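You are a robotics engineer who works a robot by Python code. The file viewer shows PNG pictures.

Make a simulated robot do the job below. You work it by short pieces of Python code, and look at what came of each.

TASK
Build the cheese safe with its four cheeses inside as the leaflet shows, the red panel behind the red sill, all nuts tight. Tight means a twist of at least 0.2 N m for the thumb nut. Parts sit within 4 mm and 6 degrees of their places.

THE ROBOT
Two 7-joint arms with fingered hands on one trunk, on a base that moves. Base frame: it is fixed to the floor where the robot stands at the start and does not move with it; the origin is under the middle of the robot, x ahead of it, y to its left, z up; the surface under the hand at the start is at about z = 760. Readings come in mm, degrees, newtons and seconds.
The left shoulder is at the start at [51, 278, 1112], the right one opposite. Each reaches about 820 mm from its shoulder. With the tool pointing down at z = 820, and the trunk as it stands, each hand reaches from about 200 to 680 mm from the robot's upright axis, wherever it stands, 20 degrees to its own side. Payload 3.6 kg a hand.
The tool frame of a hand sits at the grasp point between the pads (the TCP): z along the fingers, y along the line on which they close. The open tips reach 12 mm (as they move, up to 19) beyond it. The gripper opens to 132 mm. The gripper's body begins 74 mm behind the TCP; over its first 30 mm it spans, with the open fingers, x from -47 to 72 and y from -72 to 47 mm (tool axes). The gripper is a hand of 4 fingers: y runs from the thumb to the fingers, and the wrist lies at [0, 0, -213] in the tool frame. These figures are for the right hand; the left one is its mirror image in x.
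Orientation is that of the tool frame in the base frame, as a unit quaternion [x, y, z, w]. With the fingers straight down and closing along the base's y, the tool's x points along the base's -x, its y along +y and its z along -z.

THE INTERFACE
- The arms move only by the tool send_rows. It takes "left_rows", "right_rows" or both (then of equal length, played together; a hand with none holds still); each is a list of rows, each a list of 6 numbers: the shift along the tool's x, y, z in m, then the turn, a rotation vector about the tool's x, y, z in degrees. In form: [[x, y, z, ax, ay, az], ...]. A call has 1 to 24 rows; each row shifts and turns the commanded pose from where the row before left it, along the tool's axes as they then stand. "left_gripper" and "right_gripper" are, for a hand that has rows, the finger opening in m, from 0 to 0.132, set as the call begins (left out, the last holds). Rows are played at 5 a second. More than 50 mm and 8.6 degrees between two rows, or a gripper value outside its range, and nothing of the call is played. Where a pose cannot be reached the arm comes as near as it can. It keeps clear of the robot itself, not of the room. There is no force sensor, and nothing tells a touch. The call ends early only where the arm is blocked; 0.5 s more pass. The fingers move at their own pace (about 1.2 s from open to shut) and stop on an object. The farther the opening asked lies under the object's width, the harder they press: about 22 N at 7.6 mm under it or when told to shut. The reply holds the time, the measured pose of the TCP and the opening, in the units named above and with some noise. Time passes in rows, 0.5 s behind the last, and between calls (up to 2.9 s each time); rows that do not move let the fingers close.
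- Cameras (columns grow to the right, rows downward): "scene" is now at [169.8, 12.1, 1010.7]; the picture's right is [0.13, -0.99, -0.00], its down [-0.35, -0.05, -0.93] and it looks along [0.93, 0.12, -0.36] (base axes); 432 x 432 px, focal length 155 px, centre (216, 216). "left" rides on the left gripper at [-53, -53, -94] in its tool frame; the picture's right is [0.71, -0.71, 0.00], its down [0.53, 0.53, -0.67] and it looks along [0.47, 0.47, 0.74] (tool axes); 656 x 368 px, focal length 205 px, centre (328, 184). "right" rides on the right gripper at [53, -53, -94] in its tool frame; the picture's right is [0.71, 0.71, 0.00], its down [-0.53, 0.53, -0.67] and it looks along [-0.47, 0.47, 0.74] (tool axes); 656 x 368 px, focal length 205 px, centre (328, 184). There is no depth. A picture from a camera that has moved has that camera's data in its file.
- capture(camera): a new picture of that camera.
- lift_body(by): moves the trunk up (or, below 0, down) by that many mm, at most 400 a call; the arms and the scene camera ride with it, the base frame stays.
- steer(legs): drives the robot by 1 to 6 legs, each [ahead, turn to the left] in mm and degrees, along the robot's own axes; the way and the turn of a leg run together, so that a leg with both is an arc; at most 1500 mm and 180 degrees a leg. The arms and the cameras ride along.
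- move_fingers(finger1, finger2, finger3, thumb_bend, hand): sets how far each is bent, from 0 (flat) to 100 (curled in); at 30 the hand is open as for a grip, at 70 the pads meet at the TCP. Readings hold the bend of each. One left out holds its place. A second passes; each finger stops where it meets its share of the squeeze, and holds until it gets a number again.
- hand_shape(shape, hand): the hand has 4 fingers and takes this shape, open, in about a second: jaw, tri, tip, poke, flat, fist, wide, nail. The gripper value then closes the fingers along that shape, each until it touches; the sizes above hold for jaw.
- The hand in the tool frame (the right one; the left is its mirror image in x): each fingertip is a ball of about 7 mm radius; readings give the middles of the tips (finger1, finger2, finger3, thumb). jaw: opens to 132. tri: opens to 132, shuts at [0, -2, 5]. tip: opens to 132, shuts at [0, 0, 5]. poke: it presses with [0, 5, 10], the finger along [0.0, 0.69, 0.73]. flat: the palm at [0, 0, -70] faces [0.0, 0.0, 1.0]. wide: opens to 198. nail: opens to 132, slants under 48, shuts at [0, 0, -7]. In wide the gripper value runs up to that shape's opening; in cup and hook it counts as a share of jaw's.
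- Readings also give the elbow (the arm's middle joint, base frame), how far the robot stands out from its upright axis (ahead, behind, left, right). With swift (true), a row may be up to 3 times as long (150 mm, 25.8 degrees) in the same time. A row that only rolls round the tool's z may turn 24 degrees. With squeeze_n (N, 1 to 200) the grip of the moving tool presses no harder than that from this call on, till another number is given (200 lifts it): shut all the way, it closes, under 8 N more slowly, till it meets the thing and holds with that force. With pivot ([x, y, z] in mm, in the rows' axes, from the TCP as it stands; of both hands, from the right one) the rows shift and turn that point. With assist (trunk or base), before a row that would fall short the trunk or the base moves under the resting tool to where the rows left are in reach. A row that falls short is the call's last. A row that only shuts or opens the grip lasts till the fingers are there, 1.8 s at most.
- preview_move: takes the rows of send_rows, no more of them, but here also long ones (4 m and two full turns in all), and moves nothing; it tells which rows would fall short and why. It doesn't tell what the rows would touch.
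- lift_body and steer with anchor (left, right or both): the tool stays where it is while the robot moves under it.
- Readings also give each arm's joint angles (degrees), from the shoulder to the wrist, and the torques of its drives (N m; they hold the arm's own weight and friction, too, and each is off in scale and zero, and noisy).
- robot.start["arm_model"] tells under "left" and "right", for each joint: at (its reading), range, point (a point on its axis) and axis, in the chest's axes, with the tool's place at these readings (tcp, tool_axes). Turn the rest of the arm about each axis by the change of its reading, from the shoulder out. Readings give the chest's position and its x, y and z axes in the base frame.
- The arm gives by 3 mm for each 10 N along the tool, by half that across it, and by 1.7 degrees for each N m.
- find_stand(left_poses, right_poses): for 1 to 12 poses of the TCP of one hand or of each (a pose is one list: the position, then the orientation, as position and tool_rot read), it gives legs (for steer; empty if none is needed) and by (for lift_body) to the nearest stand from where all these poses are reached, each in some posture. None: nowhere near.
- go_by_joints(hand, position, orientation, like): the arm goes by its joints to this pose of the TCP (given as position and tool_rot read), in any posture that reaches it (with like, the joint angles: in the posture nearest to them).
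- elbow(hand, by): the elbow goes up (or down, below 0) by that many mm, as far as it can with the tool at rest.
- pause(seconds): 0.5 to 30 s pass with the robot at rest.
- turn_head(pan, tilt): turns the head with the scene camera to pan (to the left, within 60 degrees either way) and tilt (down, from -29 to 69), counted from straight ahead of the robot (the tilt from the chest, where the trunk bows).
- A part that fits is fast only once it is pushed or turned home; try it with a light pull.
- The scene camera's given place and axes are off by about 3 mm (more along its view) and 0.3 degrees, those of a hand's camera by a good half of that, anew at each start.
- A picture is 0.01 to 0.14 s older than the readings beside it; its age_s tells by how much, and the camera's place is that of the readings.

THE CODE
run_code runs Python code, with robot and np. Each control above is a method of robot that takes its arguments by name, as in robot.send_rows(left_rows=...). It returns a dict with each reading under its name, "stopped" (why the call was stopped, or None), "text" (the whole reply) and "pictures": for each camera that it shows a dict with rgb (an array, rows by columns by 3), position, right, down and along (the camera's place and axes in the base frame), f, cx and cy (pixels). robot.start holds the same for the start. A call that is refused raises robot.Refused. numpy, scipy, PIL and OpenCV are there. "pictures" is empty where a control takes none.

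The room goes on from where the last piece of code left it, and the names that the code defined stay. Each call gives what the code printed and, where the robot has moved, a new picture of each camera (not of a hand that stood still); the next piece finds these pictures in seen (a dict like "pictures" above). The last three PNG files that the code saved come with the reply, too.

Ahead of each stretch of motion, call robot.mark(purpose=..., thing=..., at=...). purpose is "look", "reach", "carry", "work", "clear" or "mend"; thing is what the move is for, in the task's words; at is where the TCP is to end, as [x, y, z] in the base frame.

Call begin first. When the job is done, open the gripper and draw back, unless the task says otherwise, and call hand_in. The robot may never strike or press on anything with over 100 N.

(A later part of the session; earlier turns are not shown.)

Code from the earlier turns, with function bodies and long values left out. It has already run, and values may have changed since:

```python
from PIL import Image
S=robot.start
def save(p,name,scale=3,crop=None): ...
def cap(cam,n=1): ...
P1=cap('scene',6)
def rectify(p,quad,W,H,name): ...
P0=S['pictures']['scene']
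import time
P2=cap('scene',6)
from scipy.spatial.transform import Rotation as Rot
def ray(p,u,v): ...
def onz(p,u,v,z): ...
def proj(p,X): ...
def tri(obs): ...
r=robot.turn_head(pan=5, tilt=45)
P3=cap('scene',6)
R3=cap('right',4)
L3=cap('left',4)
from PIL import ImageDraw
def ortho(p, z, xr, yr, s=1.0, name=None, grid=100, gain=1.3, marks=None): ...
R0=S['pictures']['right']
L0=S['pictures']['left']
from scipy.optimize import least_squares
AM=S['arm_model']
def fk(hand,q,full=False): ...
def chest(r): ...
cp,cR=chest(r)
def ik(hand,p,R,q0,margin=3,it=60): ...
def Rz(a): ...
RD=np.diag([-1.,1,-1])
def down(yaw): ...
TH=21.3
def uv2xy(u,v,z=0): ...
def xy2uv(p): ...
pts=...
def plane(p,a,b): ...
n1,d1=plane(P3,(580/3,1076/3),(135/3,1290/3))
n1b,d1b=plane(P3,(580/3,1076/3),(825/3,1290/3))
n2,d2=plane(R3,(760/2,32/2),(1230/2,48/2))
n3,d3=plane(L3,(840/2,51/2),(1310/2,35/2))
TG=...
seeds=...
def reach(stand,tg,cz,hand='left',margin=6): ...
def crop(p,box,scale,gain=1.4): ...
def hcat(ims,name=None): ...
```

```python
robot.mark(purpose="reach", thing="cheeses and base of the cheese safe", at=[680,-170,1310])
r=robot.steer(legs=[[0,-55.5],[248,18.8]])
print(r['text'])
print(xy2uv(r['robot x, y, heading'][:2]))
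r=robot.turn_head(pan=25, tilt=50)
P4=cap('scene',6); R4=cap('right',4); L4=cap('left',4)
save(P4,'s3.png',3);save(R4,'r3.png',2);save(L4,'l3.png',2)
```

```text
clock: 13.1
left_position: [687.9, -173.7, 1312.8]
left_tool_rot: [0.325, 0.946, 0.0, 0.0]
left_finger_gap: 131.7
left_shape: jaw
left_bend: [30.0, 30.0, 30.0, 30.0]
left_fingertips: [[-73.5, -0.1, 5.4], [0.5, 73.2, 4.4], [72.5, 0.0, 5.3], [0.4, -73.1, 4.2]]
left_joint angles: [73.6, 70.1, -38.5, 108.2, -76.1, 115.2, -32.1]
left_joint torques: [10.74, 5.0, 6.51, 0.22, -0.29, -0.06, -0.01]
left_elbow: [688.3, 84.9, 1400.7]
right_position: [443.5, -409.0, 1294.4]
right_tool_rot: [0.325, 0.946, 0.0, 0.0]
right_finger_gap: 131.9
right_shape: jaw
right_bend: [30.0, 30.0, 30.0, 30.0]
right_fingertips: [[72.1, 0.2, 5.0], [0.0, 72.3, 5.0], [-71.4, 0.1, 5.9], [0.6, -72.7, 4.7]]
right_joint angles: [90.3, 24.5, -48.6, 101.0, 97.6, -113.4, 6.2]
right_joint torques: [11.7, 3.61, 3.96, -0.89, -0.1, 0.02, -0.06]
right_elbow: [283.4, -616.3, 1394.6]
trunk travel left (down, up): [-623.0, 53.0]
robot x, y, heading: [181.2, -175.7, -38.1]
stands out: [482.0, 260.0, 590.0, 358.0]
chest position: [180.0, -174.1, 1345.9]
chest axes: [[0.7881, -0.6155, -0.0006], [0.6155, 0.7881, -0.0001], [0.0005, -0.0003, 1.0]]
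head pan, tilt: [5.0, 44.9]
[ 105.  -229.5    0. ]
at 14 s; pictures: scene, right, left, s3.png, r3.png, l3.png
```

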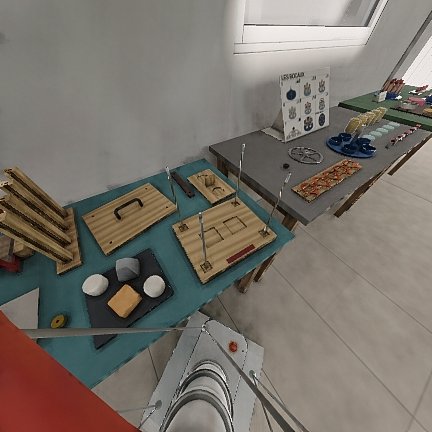

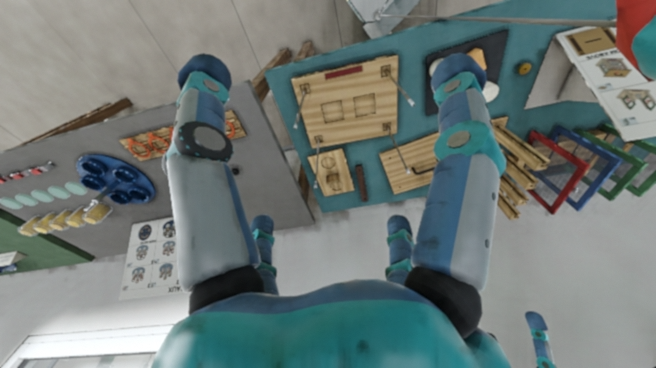

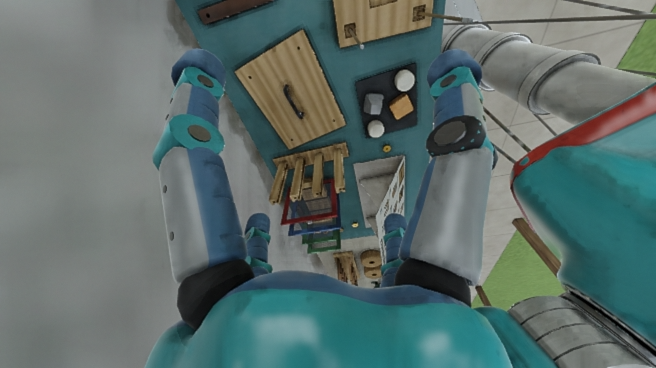

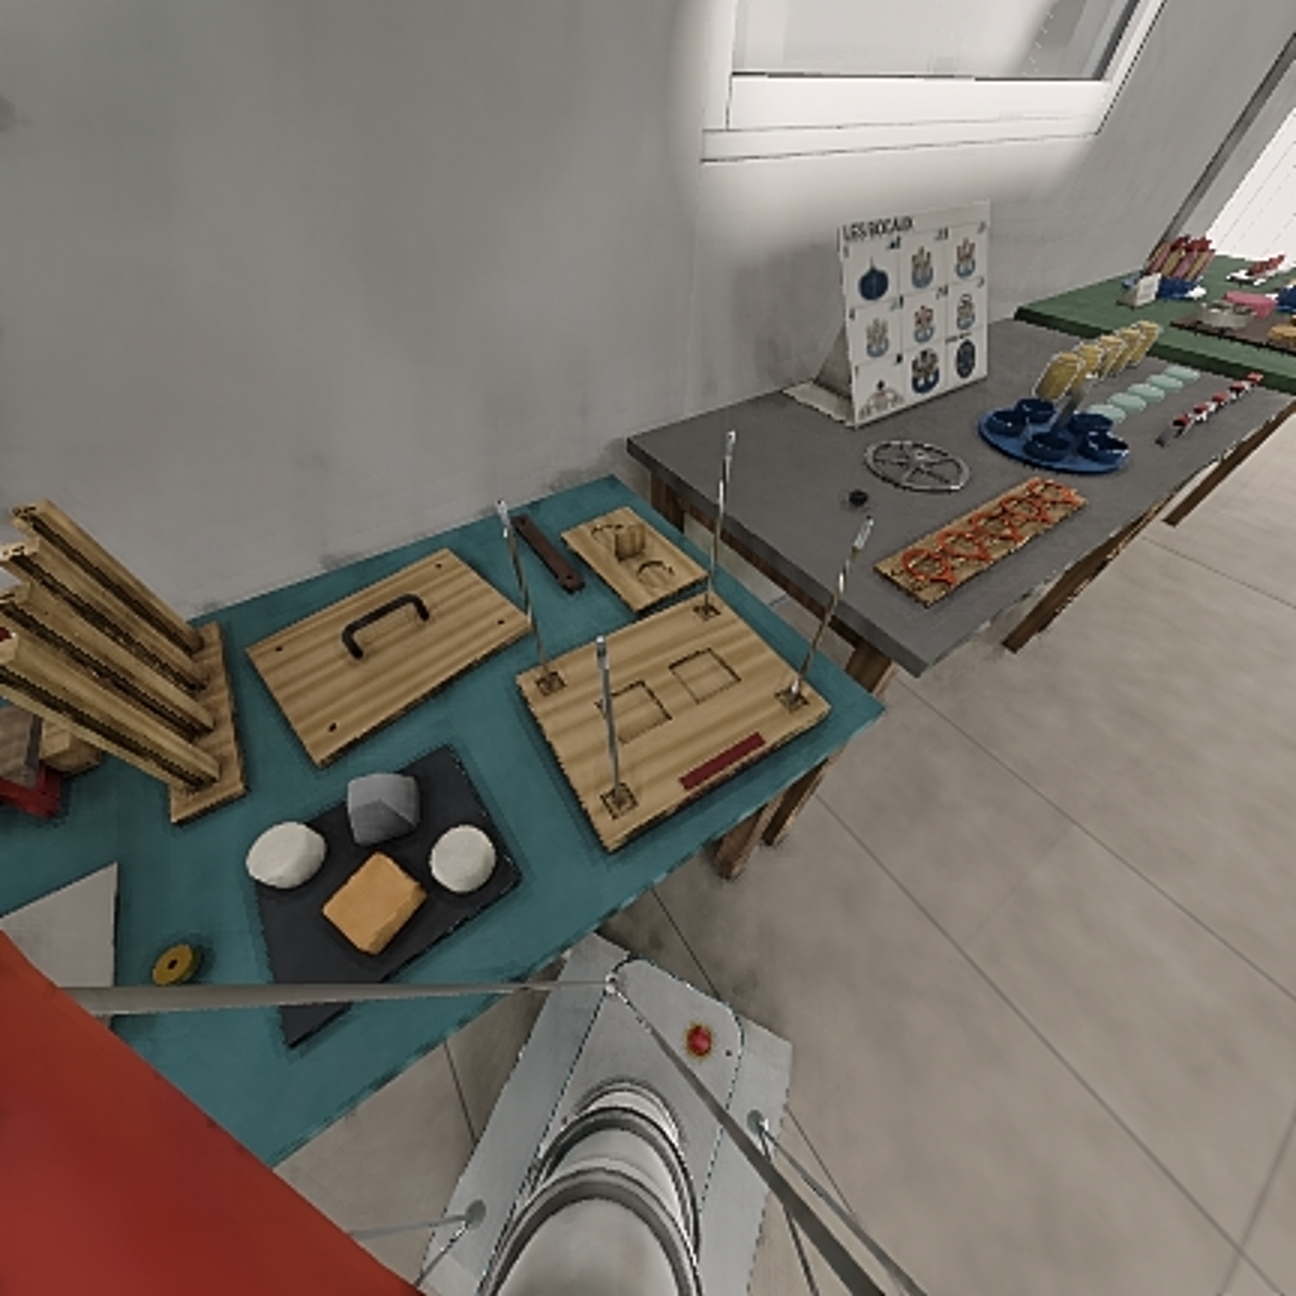

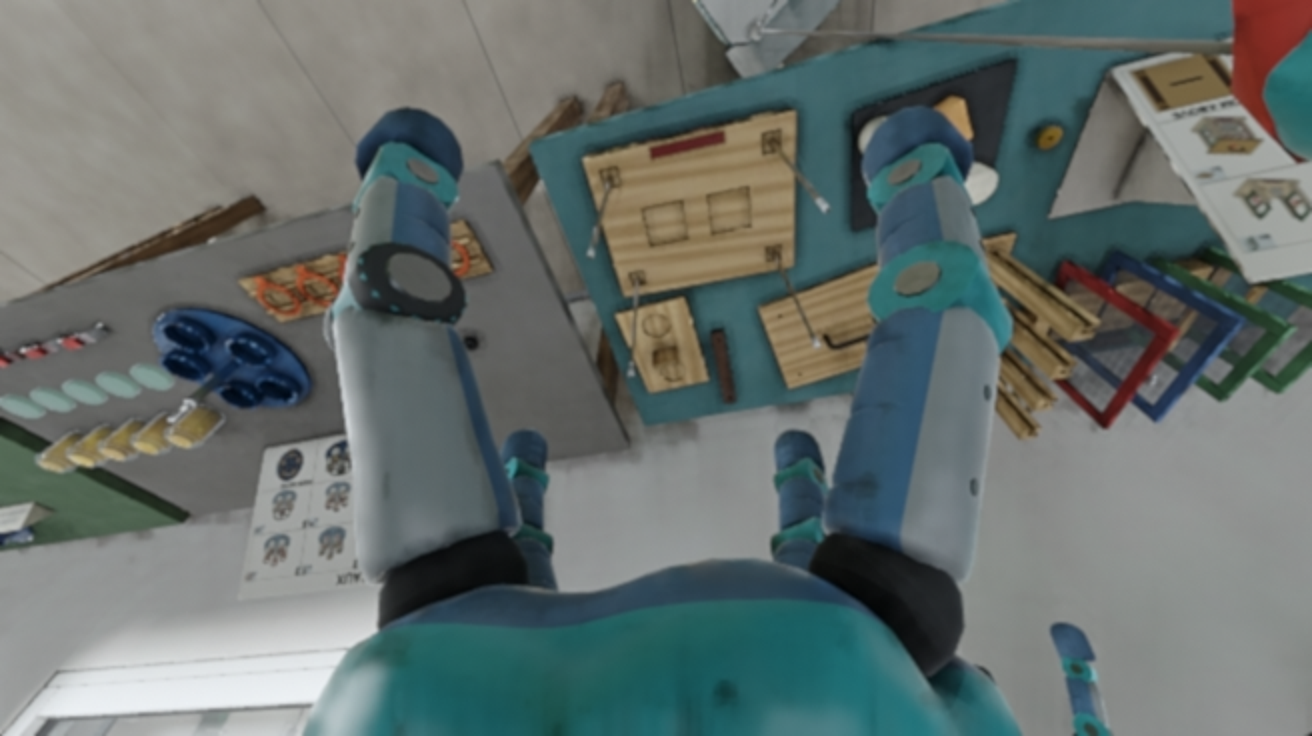

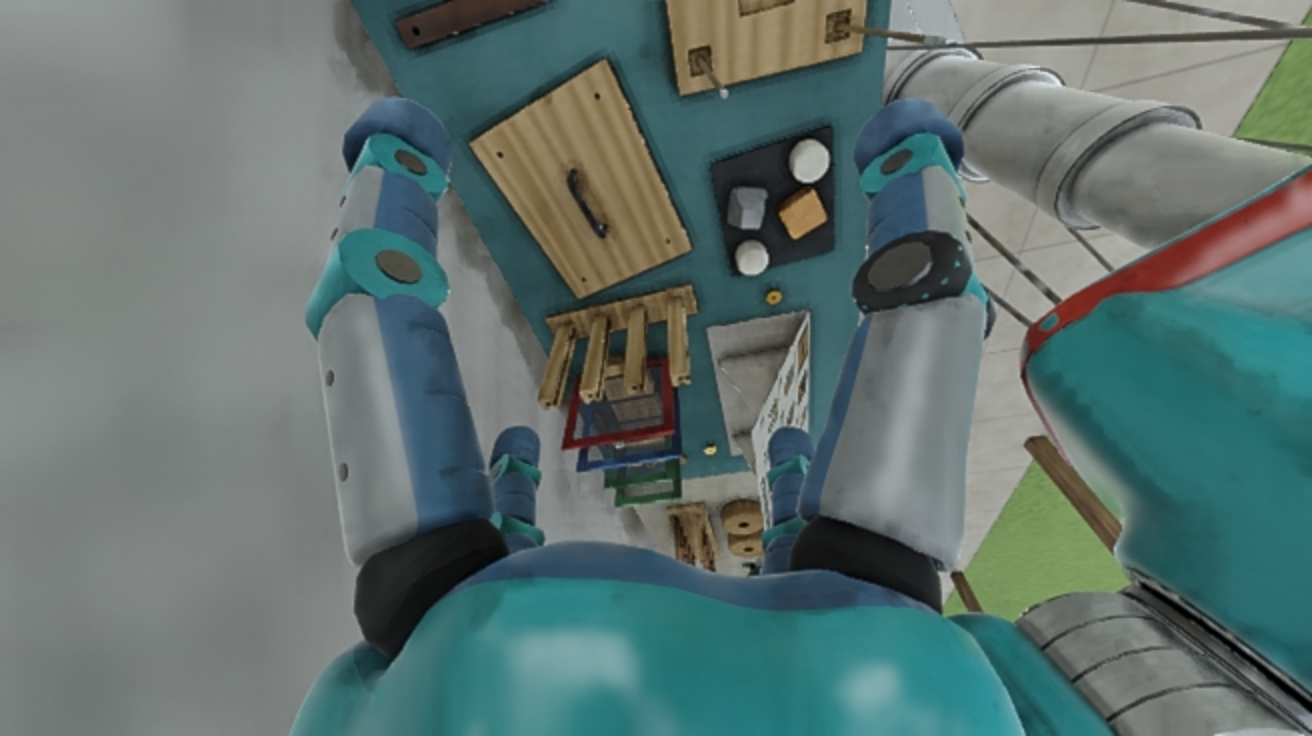

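```python
ps=[robot.capture(camera='left') for i in range(6)]
print(np.array([q['pictures']['left']['position'] for q in ps]).std(0)*100, np.array([q['pictures']['left']['along'] for q in ps]).std(0)*1e4)
print(np.array([q['left_position'] for q in ps]),[q['left_tool_rot'] for q in ps],[q['clock'] for q in ps])
print(np.array([q['pictures']['left']['rgb'] for q in ps]).astype(float).std(0).mean())
print(tri([(P0,551/3,808/3),(P1,844/3,816/3),(P2,92/3,863/3),(P3,569/3,744/3),(R0,694/2,305/2),(R3,682/2,213/2),(P4,173/3,964/3),(R4,1046/2,138/2),(L4,774/2,297/2)]))
ims=[ortho(p,780,(420,780),(-520,-150),1.4) for p in (P0,P3,P4,R0,R3,R4)]
def vcat(ims,name=None):
    H=sum(i.height for i in ims)+5*(len(ims)-1);W=max(i.width for i in ims);o=Image.new('RGB',(W,H));y=0
    for i in ims:o.paste(i,(0,y));y+=i.height+5
    if name:o.save(name)
    return o
vcat([hcat(ims[:3]),hcat(ims[3:])],'a.png')
ims=[ortho(p,770,(580,960),(-200,200),1.3) for p in (P0,P3,P4,L4,R3,R4)]
vcat([hcat(ims[:3]),hcat(ims[3:])],'b.png')
```

```text
[0. 0. 0.] [0. 0. 0.]
Traceback (most recent call last):
  File "code12", line 3, in <module>
    print(np.array([q['left_position'] for q in ps]),[q['left_tool_rot'] for q in ps],[q['clock'] for q in ps])
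                    ~^^^^^^^^^^^^^^^^^
KeyError: 'left_position'
at 14 s; pictures: none, as the robot has not moved
```

```python
print(ps[0].keys(),ps[0]['text'])
print(np.array([q['pictures']['left']['rgb'] for q in ps]).astype(float).std(0).mean())
print(tri([(P0,551/3,808/3),(P1,844/3,816/3),(P2,92/3,863/3),(P3,569/3,744/3),(R0,694/2,305/2),(R3,682/2,213/2),(P4,173/3,964/3),(R4,1046/2,138/2),(L4,774/2,297/2)]))
ims=[ortho(p,780,(420,780),(-520,-150),1.4) for p in (P0,P3,P4,R0,R3,R4)]
def vcat(ims,name=None):
    H=sum(i.height for i in ims)+5*(len(ims)-1);W=max(i.width for i in ims);o=Image.new('RGB',(W,H));y=0
    for i in ims:o.paste(i,(0,y));y+=i.height+5
    if name:o.save(name)
    return o
vcat([hcat(ims[:3]),hcat(ims[3:])],'a.png')
ims=[ortho(p,770,(580,960),(-200,200),1.3) for p in (P0,P3,P4,L4,R3,R4)]
vcat([hcat(ims[:3]),hcat(ims[3:])],'b.png')
```

```text
dict_keys(['stopped', 'text', 'taken', 'pictures']) taken
3.2758968090693967
(array([442.6, 120. , 772.5]), [array([0.7, 0.4]), array([ 0.8, -0.1]), array([-0.5,  0.9]), array([0.6, 0.8]), array([-0.2,  0.3]), array([-0. ,  0.9]), array([0.1, 0.8]), array([1.1, 0.7]), array([-0.3,  0.3])])
at 14 s; pictures: a.png, b.png
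```

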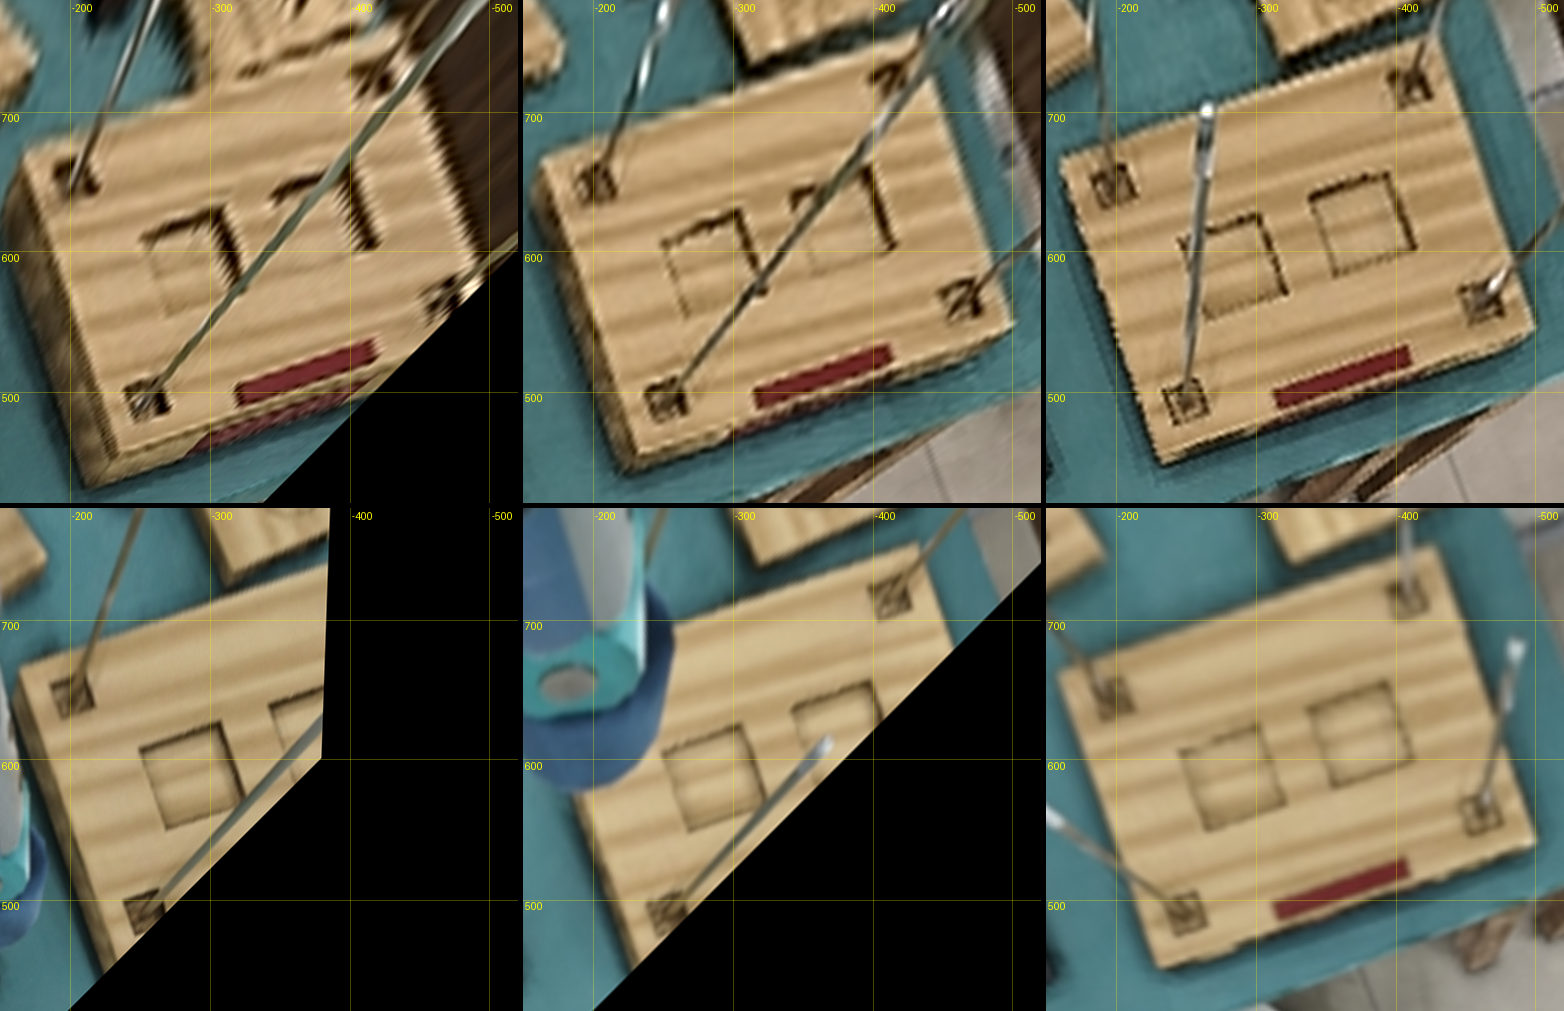

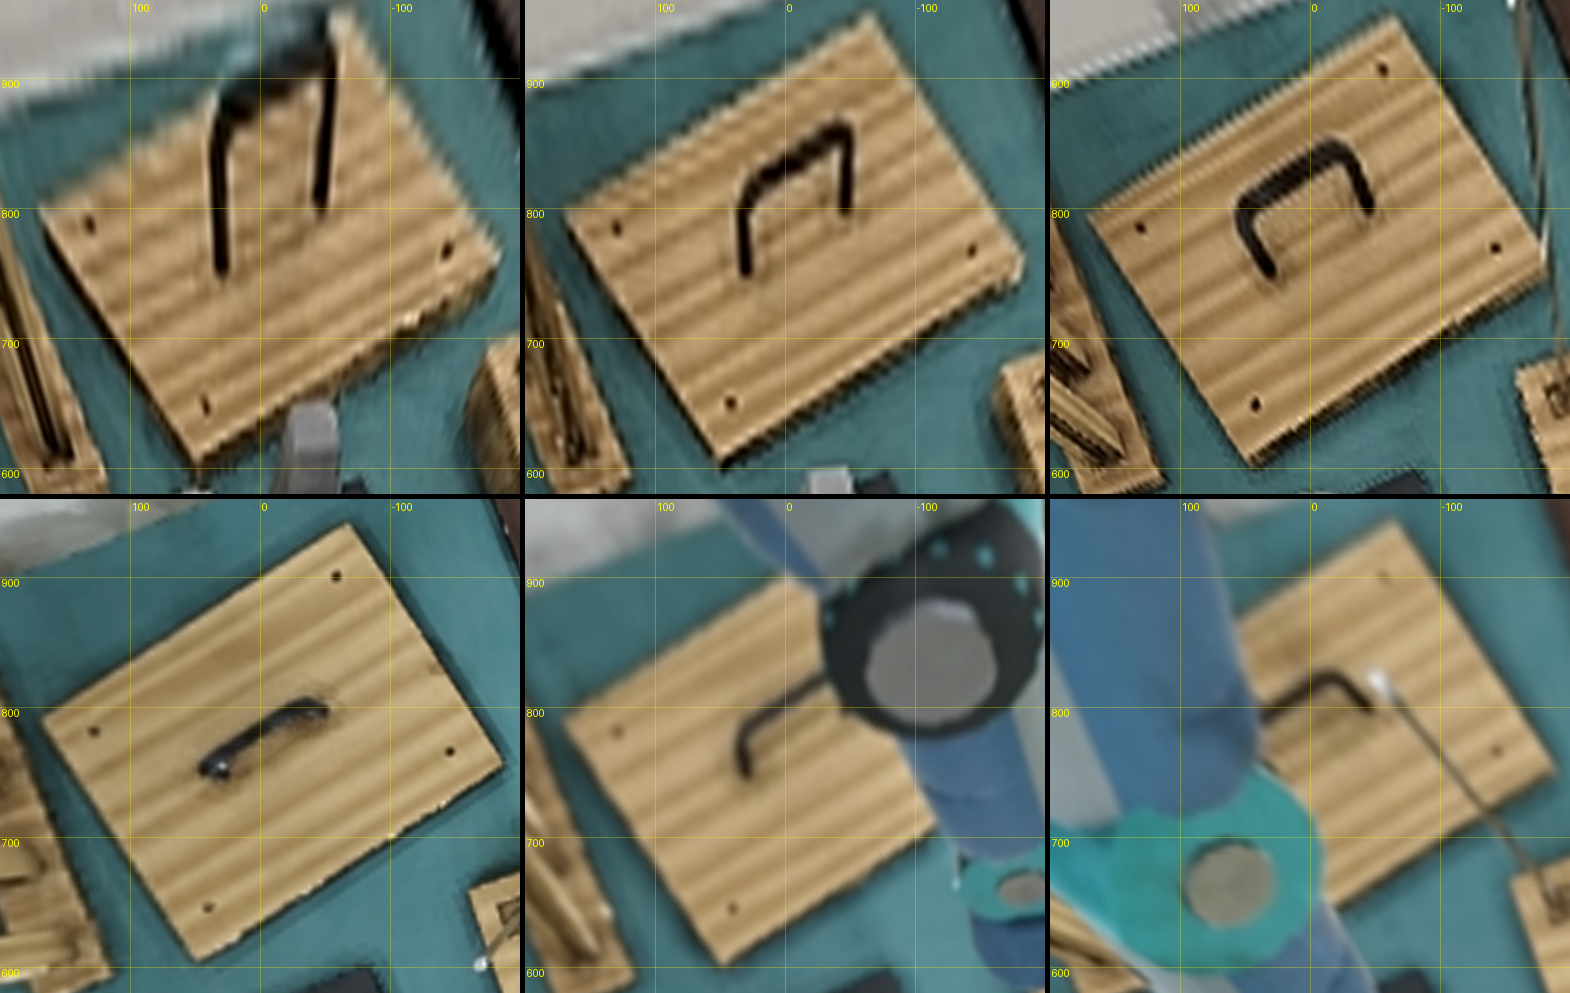

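```python
from scipy.ndimage import map_coordinates, gaussian_filter
for p in (P0,P1,P2,P3,P4): p['cam']='scene'
for p in (R0,R3,R4): p['cam']='right'
for p in (L0,L3,L4): p['cam']='left'
CAL={c:np.zeros(6) for c in ('scene','left','right')}
def cap(cam,n=4):
    ps=[robot.capture(camera=cam)['pictures'][cam] for i in range(n)]
    p=dict(ps[-1]); p['rgb']=np.mean([q['rgb'].astype(np.float32) for q in ps],axis=0); p['cam']=cam
    return p
def C(p,cal=None):
    if p.get('cor'): return p
    c=(cal or CAL)[p['cam']]
    R=np.array([p['right'],p['down'],p['along']]).T
    U,_,Vt=np.linalg.svd(R);R=U@Vt
    q=dict(p);q['position']=p['position']+R@c[:3]
    R=R@Rot.from_rotvec(np.radians(c[3:])).as_matrix()
    q['right'],q['down'],q['along']=R.T;q['cor']=True
    return q
def sample(img,uv):
    return np.stack([map_coordinates(img[...,c],[uv[...,1]-.5,uv[...,0]-.5],order=1,mode='nearest') for c in range(3)],-1)
def seg(a,b,*ns,w=1.0): return (np.array(a,float),np.array(b,float),[np.array(n,float) for n in ns],w)
def vis(s,o): return (not s[2]) or any((o-(s[0]+s[1])/2)@n>0 for n in s[2])
def xf(segs,R,t): return [(R@a+t,R@b+t,[R@n for n in ns],w) for a,b,ns,w in segs]
def rect(cx,cy,z,lx,ly,w=1.0):
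    c=[(cx-lx/2,cy-ly/2,z),(cx+lx/2,cy-ly/2,z),(cx+lx/2,cy+ly/2,z),(cx-lx/2,cy+ly/2,z)]
    return [seg(c[i],c[(i+1)%4],w=w) for i in range(4)]
def box(cx,cy,z0,z1,lx,ly,bottom=True,vert=True,top=True,lx1=None,ly1=None):
    lx1=lx if lx1 is None else lx1; ly1=ly if ly1 is None else ly1
    sg=[(-1,-1),(1,-1),(1,1),(-1,1)]
    lo=[np.array((cx+a*lx/2,cy+b*ly/2,z0)) for a,b in sg];hi=[np.array((cx+a*lx1/2,cy+b*ly1/2,z1)) for a,b in sg]
    N=[np.cross(lo[(i+1)%4]-lo[i],hi[i]-lo[i]) for i in range(4)];out=[]
    for i in range(4):
        j=(i+1)%4
        if top:out.append(seg(hi[i],hi[j],N[i],(0,0,1)))
        if bottom:out.append(seg(lo[i],lo[j],N[i],(0,0,-1)))
        if vert:out.append(seg(lo[j],hi[j],N[i],N[j]))
    return out
def find_edges(p,segs,search,step=1.5,trim=1.5,mask=None,gmin=4):
    pc=C(p);img=p.setdefault('_s',gaussian_filter(np.asarray(p['rgb'],np.float32),(0.5,0.5,0)))
    H,W=img.shape[:2];out=[]
    ts=np.arange(-search-1,search+1.01,0.25)
    for i,s in enumerate(segs):
        if s[3]==0 or not vis(s,pc['position']):continue
        a,b=s[0],s[1]
        da,db=(a-pc['position'])@pc['along'],(b-pc['position'])@pc['along']
        if min(da,db)<10:continue
        ua,ub=proj(pc,a),proj(pc,b);L=np.linalg.norm(ub-ua)
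        tr=min(trim,L*0.25)
        if L<0.8:continue
        n=max(1,int((L-2*tr)/step)+1);n=min(n,150)
        sp=(np.linspace(tr,L-tr,n) if n>1 else np.array([L/2]))/L
        lam=sp*da/(sp*da+(1-sp)*db)
        t=(ub-ua)/L;nr=np.array([-t[1],t[0]]);U=ua+np.outer(sp,ub-ua)
        ok=(U[:,0]>3)&(U[:,0]<W-3)&(U[:,1]>3)&(U[:,1]<H-3)
        if 'mask' in p and ok.any():
            ok[ok]&=~p['mask'][U[ok,1].astype(int),U[ok,0].astype(int)]
        if not ok.any():continue
        U=U[ok];lam=lam[ok]
        G=U[:,None,:]+ts[None,:,None]*nr
        pr=sum(sample(img,G+k*t) for k in (-0.8,0,0.8))/3
        g=np.linalg.norm(pr[:,4:]-pr[:,:-4],axis=-1);tt=ts[2:-2]
        k=np.argmax(g*np.exp(-0.5*(tt/(search*0.9))**2),1)
        for j in range(len(U)):
            kk=k[j]
            while 0<kk<len(tt)-1 and max(g[j,kk-1],g[j,kk+1])>g[j,kk]: kk+=1 if g[j,kk+1]>g[j,kk-1] else -1
            if kk<2 or kk>len(tt)-3 or g[j,kk]<gmin:continue
            ww=np.maximum(g[j,kk-2:kk+3]-0.6*g[j,kk],0);y0,y1,y2=g[j,kk-2],g[j,kk],g[j,kk+2]
            den=y0-2*y1+y2;off=0.5*(y0-y2)/den*0.5 if den<-1e-6 else 0
            m=U[j]+nr*(tt[kk]+np.clip(off,-.5,.5))
            out.append((i,lam[j],m[0],m[1],nr[0],nr[1],s[3]*min(1,g[j,kk]/25)))
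    return np.array(out).reshape(-1,7)
def fit(model,x0,views,free=None,searches=(3,2,1.5,1.5),cal=(),prior=None,verbose=True,extra=None,fs=0.4):
    x=dict(x0);free=list(free or x0.keys());nf=len(free);cal0={k:v.copy() for k,v in CAL.items()}
    def unpack(z):
        y=dict(x);y.update(zip(free,z[:nf]));c={k:v for k,v in CAL.items()}
        for i,k in enumerate(cal):c[k]=z[nf+6*i:nf+6*i+6]
        return y,c
    for se in searches:
        E=[find_edges(p,model(x,p),se) for p in views]
        def res(z,parts=False):
            y,c=unpack(z);rs=[]
            for p,e in zip(views,E):
                if not len(e):rs.append(np.zeros(0));continue
                sg=model(y,p);A=np.array([s[0] for s in sg]);B=np.array([s[1] for s in sg]);i=e[:,0].astype(int)
                X=A[i]+(B[i]-A[i])*e[:,1:2]
                rs.append(((proj(C(p,c),X)-e[:,2:4])*e[:,4:6]).sum(1)*e[:,6])
            if parts:return rs
            for i,k in enumerate(cal):rs.append(z[nf+6*i:nf+6*i+6]/(np.array([3,3,4,.3,.3,.3])*(1 if k=='scene' else .6))*0.3)
            rs.append(np.array([(y[k]-x0[k])/((prior or {}).get(k,50))*0.3 for k in free]))
            if extra:rs.append(extra(y,c))
            return np.concatenate(rs)
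        z0=np.r_[[x[k] for k in free],np.concatenate([CAL[k] for k in cal]) if cal else []]
        so=least_squares(res,z0,loss='cauchy',f_scale=fs if se<=2 else 1.0,x_scale='jac',max_nfev=15,diff_step=None)
        x,c=unpack(so.x)
        for k in cal:CAL[k]=np.array(c[k])
    if verbose:
        try: sd=np.sqrt(np.diag(np.linalg.inv(so.jac.T@so.jac)))*0.5
        except Exception: sd=np.zeros(len(so.x))
        print(', '.join(f'{k}={x[k]:.2f}({sd[i]:.2f})' for i,k in enumerate(free)))
        print('med res',[(len(r_),round(float(np.median(abs(r_))),2)) for r_ in res(so.x,True) if len(r_)])
        for i,k in enumerate(cal):print(k,np.round(CAL[k],2).tolist(),np.round(sd[nf+6*i:nf+6*i+6],2).tolist())
    return x
def overlay(p,segs,size=500,pad=8,box_=None,gain=1.3,pts=None,col=(255,0,255,170)):
    pc=C(p);H,W=p['rgb'].shape[:2]
    sv=[s for s in segs if vis(s,pc['position']) and min((s[0]-pc['position'])@pc['along'],(s[1]-pc['position'])@pc['along'])>10]
    if box_ is None:
        U=np.array([proj(pc,s[k]) for s in sv for k in (0,1)]+([proj(pc,q) for q in pts] if pts is not None else []))
        box_=(int(np.clip(U[:,0].min()-pad,0,W-10)),int(np.clip(U[:,1].min()-pad,0,H-10)),int(np.clip(U[:,0].max()+pad,10,W)),int(np.clip(U[:,1].max()+pad,10,H)))
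    sc=size/max(box_[2]-box_[0],box_[3]-box_[1]);im=crop(p,box_,sc,gain);d=ImageDraw.Draw(im,'RGBA');o=np.array(box_[:2])
    for s in sv:d.line([tuple((proj(pc,s[0])-o)*sc),tuple((proj(pc,s[1])-o)*sc)],fill=col)
    if pts is not None:
        for q in pts:
            a,b=(proj(pc,q)-o)*sc;d.line([(a-4,b),(a+4,b)],fill=(255,0,0,255));d.line([(a,b-4),(a,b+4)],fill=(255,0,0,255))
    d.text((2,2),f'{box_} x{sc:.2f}',fill=(255,255,0,255))
    return im
def grid(ims,name,n=3): return vcat([hcat(ims[i:i+n]) for i in range(0,len(ims),n)],name)
# finger mask for open-jaw hand pictures
fm=Image.new('L',(656,368),0);d=ImageDraw.Draw(fm)
for poly in ([(170,48),(236,48),(240,150),(252,205),(278,205),(282,272),(380,272),(382,205),(412,205),(428,48),(492,48),(512,170),(490,320),(520,368),(145,368),(180,300),(158,150)],):
    d.polygon(poly,fill=255)
FMR=np.array(fm)>0
fm=Image.new('L',(656,368),0);d=ImageDraw.Draw(fm)
d.polygon([(165,42),(232,42),(232,150),(245,205),(275,205),(275,265),(378,275),(380,205),(405,205),(422,42),(488,42),(505,165),(485,310),(520,368),(140,368),(170,290),(146,165)],fill=255)
FML=np.array(fm)>0
for p in (R0,R3,R4):p['mask']=FMR
for p in (L0,L3,L4):p['mask']=FML
def m_base(x,p=None):
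    s=box(0,0,760,x['bz'],x['bl'],x['bw'],bottom=False,vert=False)
    s+=rect(x['su'],0,x['sz'],x['sl'],x['sw'])
    return xf(s,Rz(x['ba']),np.array([x['bx'],x['by'],0]))
def m_lid(x,p=None):
    return xf(box(0,0,760,x['lz'],x['ll'],x['lw'],bottom=False,vert=False),Rz(x['la']),np.array([x['lx'],x['ly'],0]))
def m_slate(x,p=None):
    return xf(box(0,0,760,x['tz'],x['tl'],x['tw'],bottom=False,vert=False),Rz(x['ta']),np.array([x['tx'],x['ty'],0]))
X0=dict(bx=604,by=-332,ba=18.5,bz=781,bl=224,bw=284,su=-98,sz=781,sl=14,sw=98,lx=774,ly=-9,la=33,lz=770,ll=222,lw=282,tx=485,ty=-29,ta=24,tz=766,tl=172,tw=188)
allm=lambda x,p=None:m_base(x)+m_lid(x)+m_slate(x)
VW=[P0,P1,P2,P3,P4,R0,R3,R4,L4]
t0=time.time()
X1=fit(allm,X0,VW,searches=(4,3,2,1.5))
X1=fit(allm,X1,VW,searches=(2,1.5,1.5),cal=('scene','left','right'))
print(time.time()-t0)
grid([overlay(p,allm(X1),size=780) for p in (P0,P4,R0,L4)],'a.png',2)
```

```text
bx=600.36(0.15), by=-330.22(0.13), ba=18.81(0.05), bz=785.42(0.16), bl=221.92(0.20), bw=280.73(0.27), su=-97.71(0.30), sz=783.82(0.43), sl=15.13(0.38), sw=101.94(1.09), lx=772.94(0.19), ly=-9.37(0.14), la=32.72(0.07), lz=770.72(0.19), ll=222.23(0.31), lw=281.51(0.26), tx=483.67(0.16), ty=-28.91(0.13), ta=24.31(0.08), tz=763.12(0.20), tl=178.57(0.24), tw=196.41(0.25)
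med res [(526, 0.32), (315, 0.48), (481, 0.51), (411, 0.36), (546, 0.57), (431, 0.16), (374, 0.2), (434, 0.25), (452, 0.19)]
bx=598.29(0.38), by=-333.20(0.66), ba=18.72(0.07), bz=783.32(0.59), bl=221.76(0.25), bw=280.76(0.23), su=-98.81(0.25), sz=783.76(0.66), sl=14.50(0.29), sw=101.91(1.19), lx=771.02(0.62), ly=-12.43(0.75), la=32.79(0.08), lz=768.57(0.56), ll=221.79(0.35), lw=280.86(0.30), tx=482.92(0.49), ty=-32.25(0.51), ta=24.11(0.09), tz=760.79(0.56), tl=177.42(0.30), tw=196.50(0.25)
med res [(522, 0.17), (379, 0.21), (497, 0.16), (408, 0.1), (551, 0.18), (434, 0.12), (376, 0.18), (434, 0.17), (455, 0.13)]
scene [2.44, -0.66, -0.02, -0.44, 0.19, -0.08] [0.37, 0.78, 0.32, 0.04, 0.05, 0.03]
left [3.91, 0.35, 1.69, 0.33, -0.07, -0.2] [1.81, 1.84, 1.15, 0.16, 0.13, 0.1]
right [-2.25, -3.76, 2.1, 0.02, -0.08, 0.11] [0.55, 0.6, 0.51, 0.03, 0.04, 0.04]
26.499006986618042
at 14 s; pictures: a.png
```

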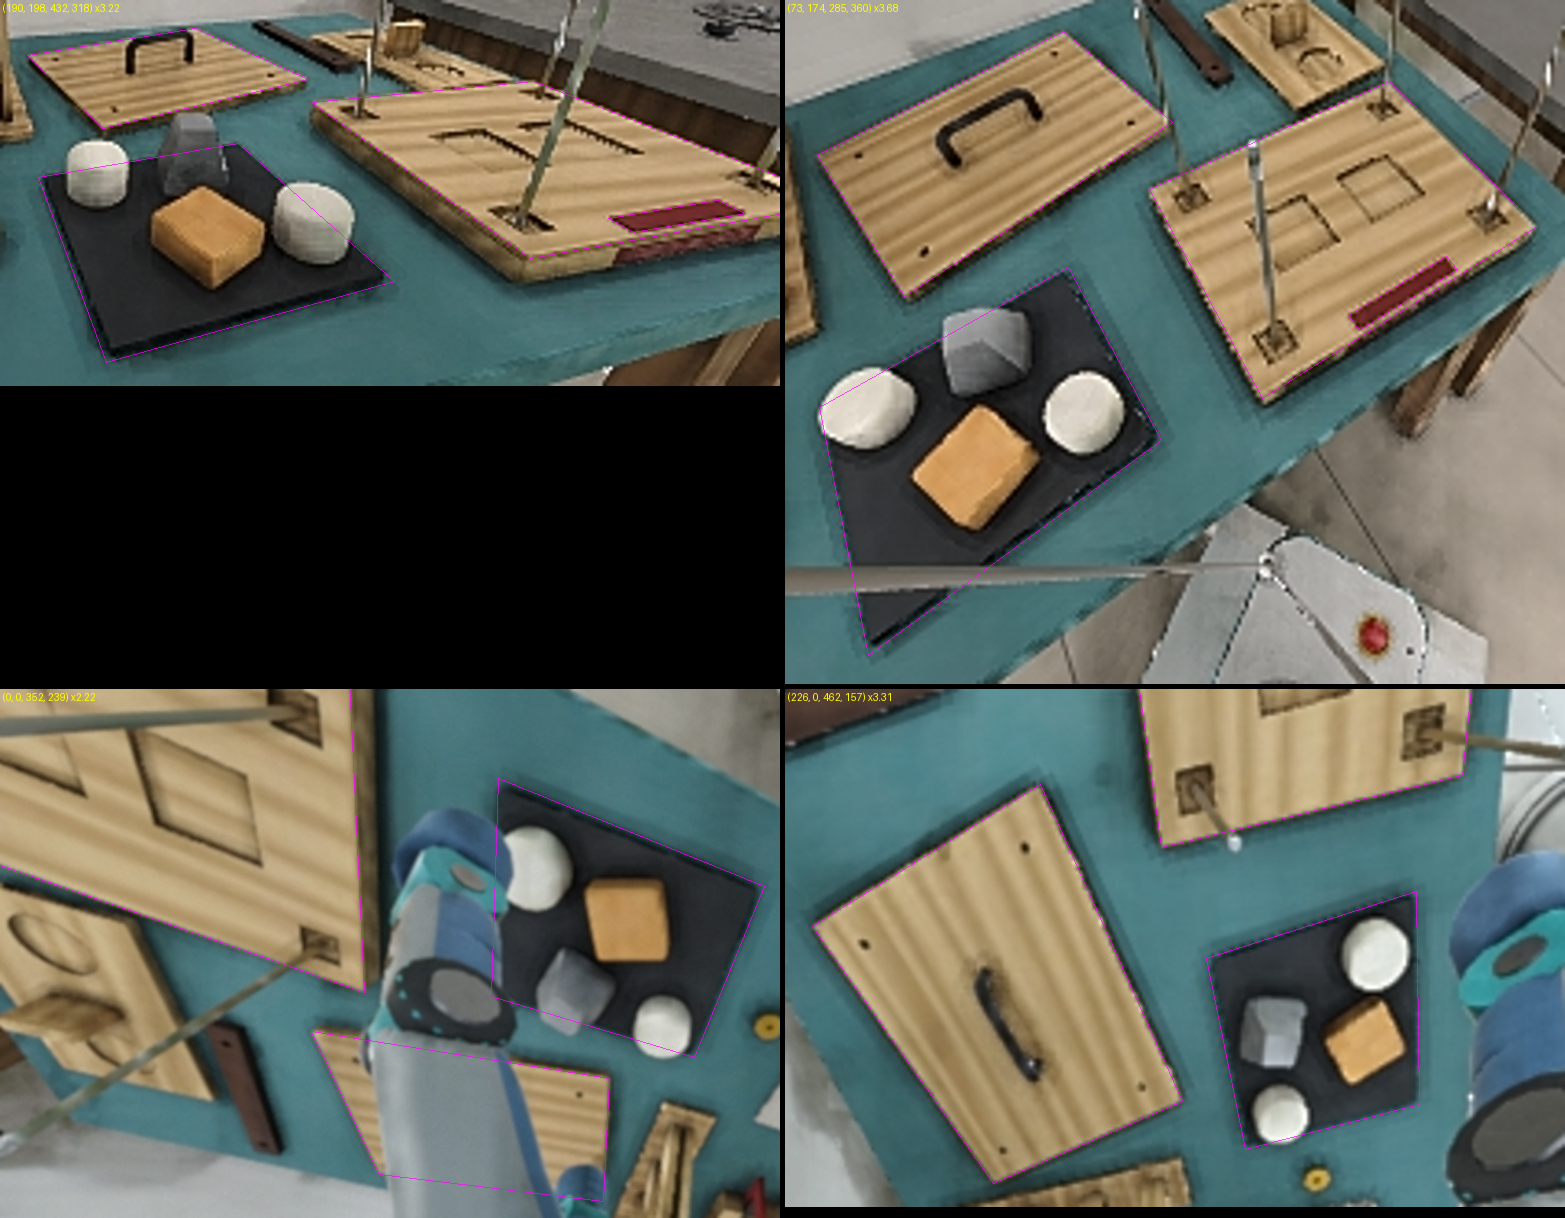

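```python
def cyl(cx,cy,z0,z1,r,p,n=20,bottom=True,r1=None,top=True):
    r1=r if r1 is None else r1
    out=[];an=np.linspace(0,2*np.pi,n+1)
    for i in range(n):
        a,b=an[i],an[i+1];N=(np.cos((a+b)/2),np.sin((a+b)/2),(r-r1)/(z1-z0+1e-9))
        k=1+(1-np.cos(np.pi/n))*2/3
        if top:out.append(seg((cx+k*r1*np.cos(a),cy+k*r1*np.sin(a),z1),(cx+k*r1*np.cos(b),cy+k*r1*np.sin(b),z1),N,(0,0,1)))
        if bottom:out.append(seg((cx+k*r*np.cos(a),cy+k*r*np.sin(a),z0),(cx+k*r*np.cos(b),cy+k*r*np.sin(b),z0),N,(0,0,-1)))
    o=p['position'];d=np.hypot(o[0]-cx,o[1]-cy);a0=np.arctan2(o[1]-cy,o[0]-cx);da=np.arccos(min(1,r/d))
    for a in (a0-da,a0+da):out.append(seg((cx+r*np.cos(a),cy+r*np.sin(a),z0),(cx+r1*np.cos(a),cy+r1*np.sin(a),z1),w=float(d>r)))
    return out
def sil(segs,p):
    o=p['position'];out=[]
    for s in segs:
        f=[(o-(s[0]+s[1])/2)@n>0 for n in s[2]]
        out.append((s[0],s[1],s[2],s[3]*(0 if len(f)==2 and f[0]==f[1] else 1)))
    return out
def m_or(x,p): return sil(xf(box(0,0,765,x['z'],x['l'],x['w']),Rz(x['a']),np.array([x['x'],x['y'],0])),p)
def m_py(x,p): return sil(xf(box(0,0,765,x['z'],x['l'],x['l'],lx1=x['t'],ly1=x['t']),Rz(x['a']),np.array([x['x'],x['y'],0])),p)
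def m_rd(x,p): return sil(cyl(x['x'],x['y'],765,x['z'],x['r'],p),p)
V=[P0,P1,P2,P3,P4,R0,R3,L4]
OR=fit(m_or,dict(x=449,y=-33,a=42,z=790,l=55,w=55),V,searches=(3,2,1.5))
PY=fit(m_py,dict(x=535,y=-33,a=3,z=820,l=55,t=32),V,searches=(3,2,1.5))
W1=fit(m_rd,dict(x=468,y=-108,z=797,r=25),V,searches=(3,2,1.5))
W2=fit(m_rd,dict(x=506,y=45,z=797,r=25),V,searches=(3,2,1.5))
def m_pk(x,p=None):
    s=rect(x['pu'],x['pv1'],x['bz'],x['ps1'],x['ps1'])+rect(x['pu'],x['pv2'],x['bz'],x['ps2'],x['ps2'])
    return xf(s,Rz(x['ba']),np.array([x['bx'],x['by'],0]))
PK=fit(m_pk,dict(X1,pu=0,pv1=48,pv2=-48,ps1=60,ps2=60),[P4,R0,R3,R4],free=['pu','pv1','pv2','ps1','ps2'],searches=(2,1.5))
grid([overlay(p,m_or(OR,p)+m_py(PY,p)+m_rd(W1,p)+m_rd(W2,p),size=520) for p in (P0,P2,P4,R0,L4)]+[overlay(R4,m_pk(PK),size=520)],'a.png',3)
```

```text
x=450.88(0.20), y=-38.89(0.12), a=44.65(0.30), z=790.45(0.26), l=52.97(0.23), w=53.36(0.36)
med res [(62, 0.2), (115, 0.21), (66, 0.29), (38, 0.17), (57, 0.26), (84, 0.3), (53, 0.27), (43, 0.56)]
x=534.08(0.32), y=-35.34(0.15), a=4.66(0.59), z=818.26(0.45), l=54.29(0.37), t=28.66(0.62)
med res [(40, 0.4), (73, 0.26), (47, 0.43), (31, 0.23), (46, 0.54), (63, 0.32), (44, 0.35), (42, 0.59)]
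x=468.14(0.27), y=-110.82(0.20), z=797.15(0.45), r=23.50(0.16)
med res [(43, 0.32), (8, 0.93), (38, 0.29), (24, 0.22), (33, 0.29), (26, 0.23), (38, 0.29), (30, 0.55)]
x=506.22(0.30), y=41.61(0.16), z=797.74(0.37), r=23.28(0.15)
med res [(31, 0.18), (47, 0.39), (47, 0.48), (24, 0.15), (37, 0.4), (50, 0.23), (24, 0.26), (24, 0.34)]
pu=0.01(0.09), pv1=48.74(0.11), pv2=-47.72(0.20), ps1=61.65(0.15), ps2=63.31(0.31)
med res [(78, 0.15), (181, 0.16), (112, 0.27), (98, 0.21)]
at 14 s; pictures: a.png
```

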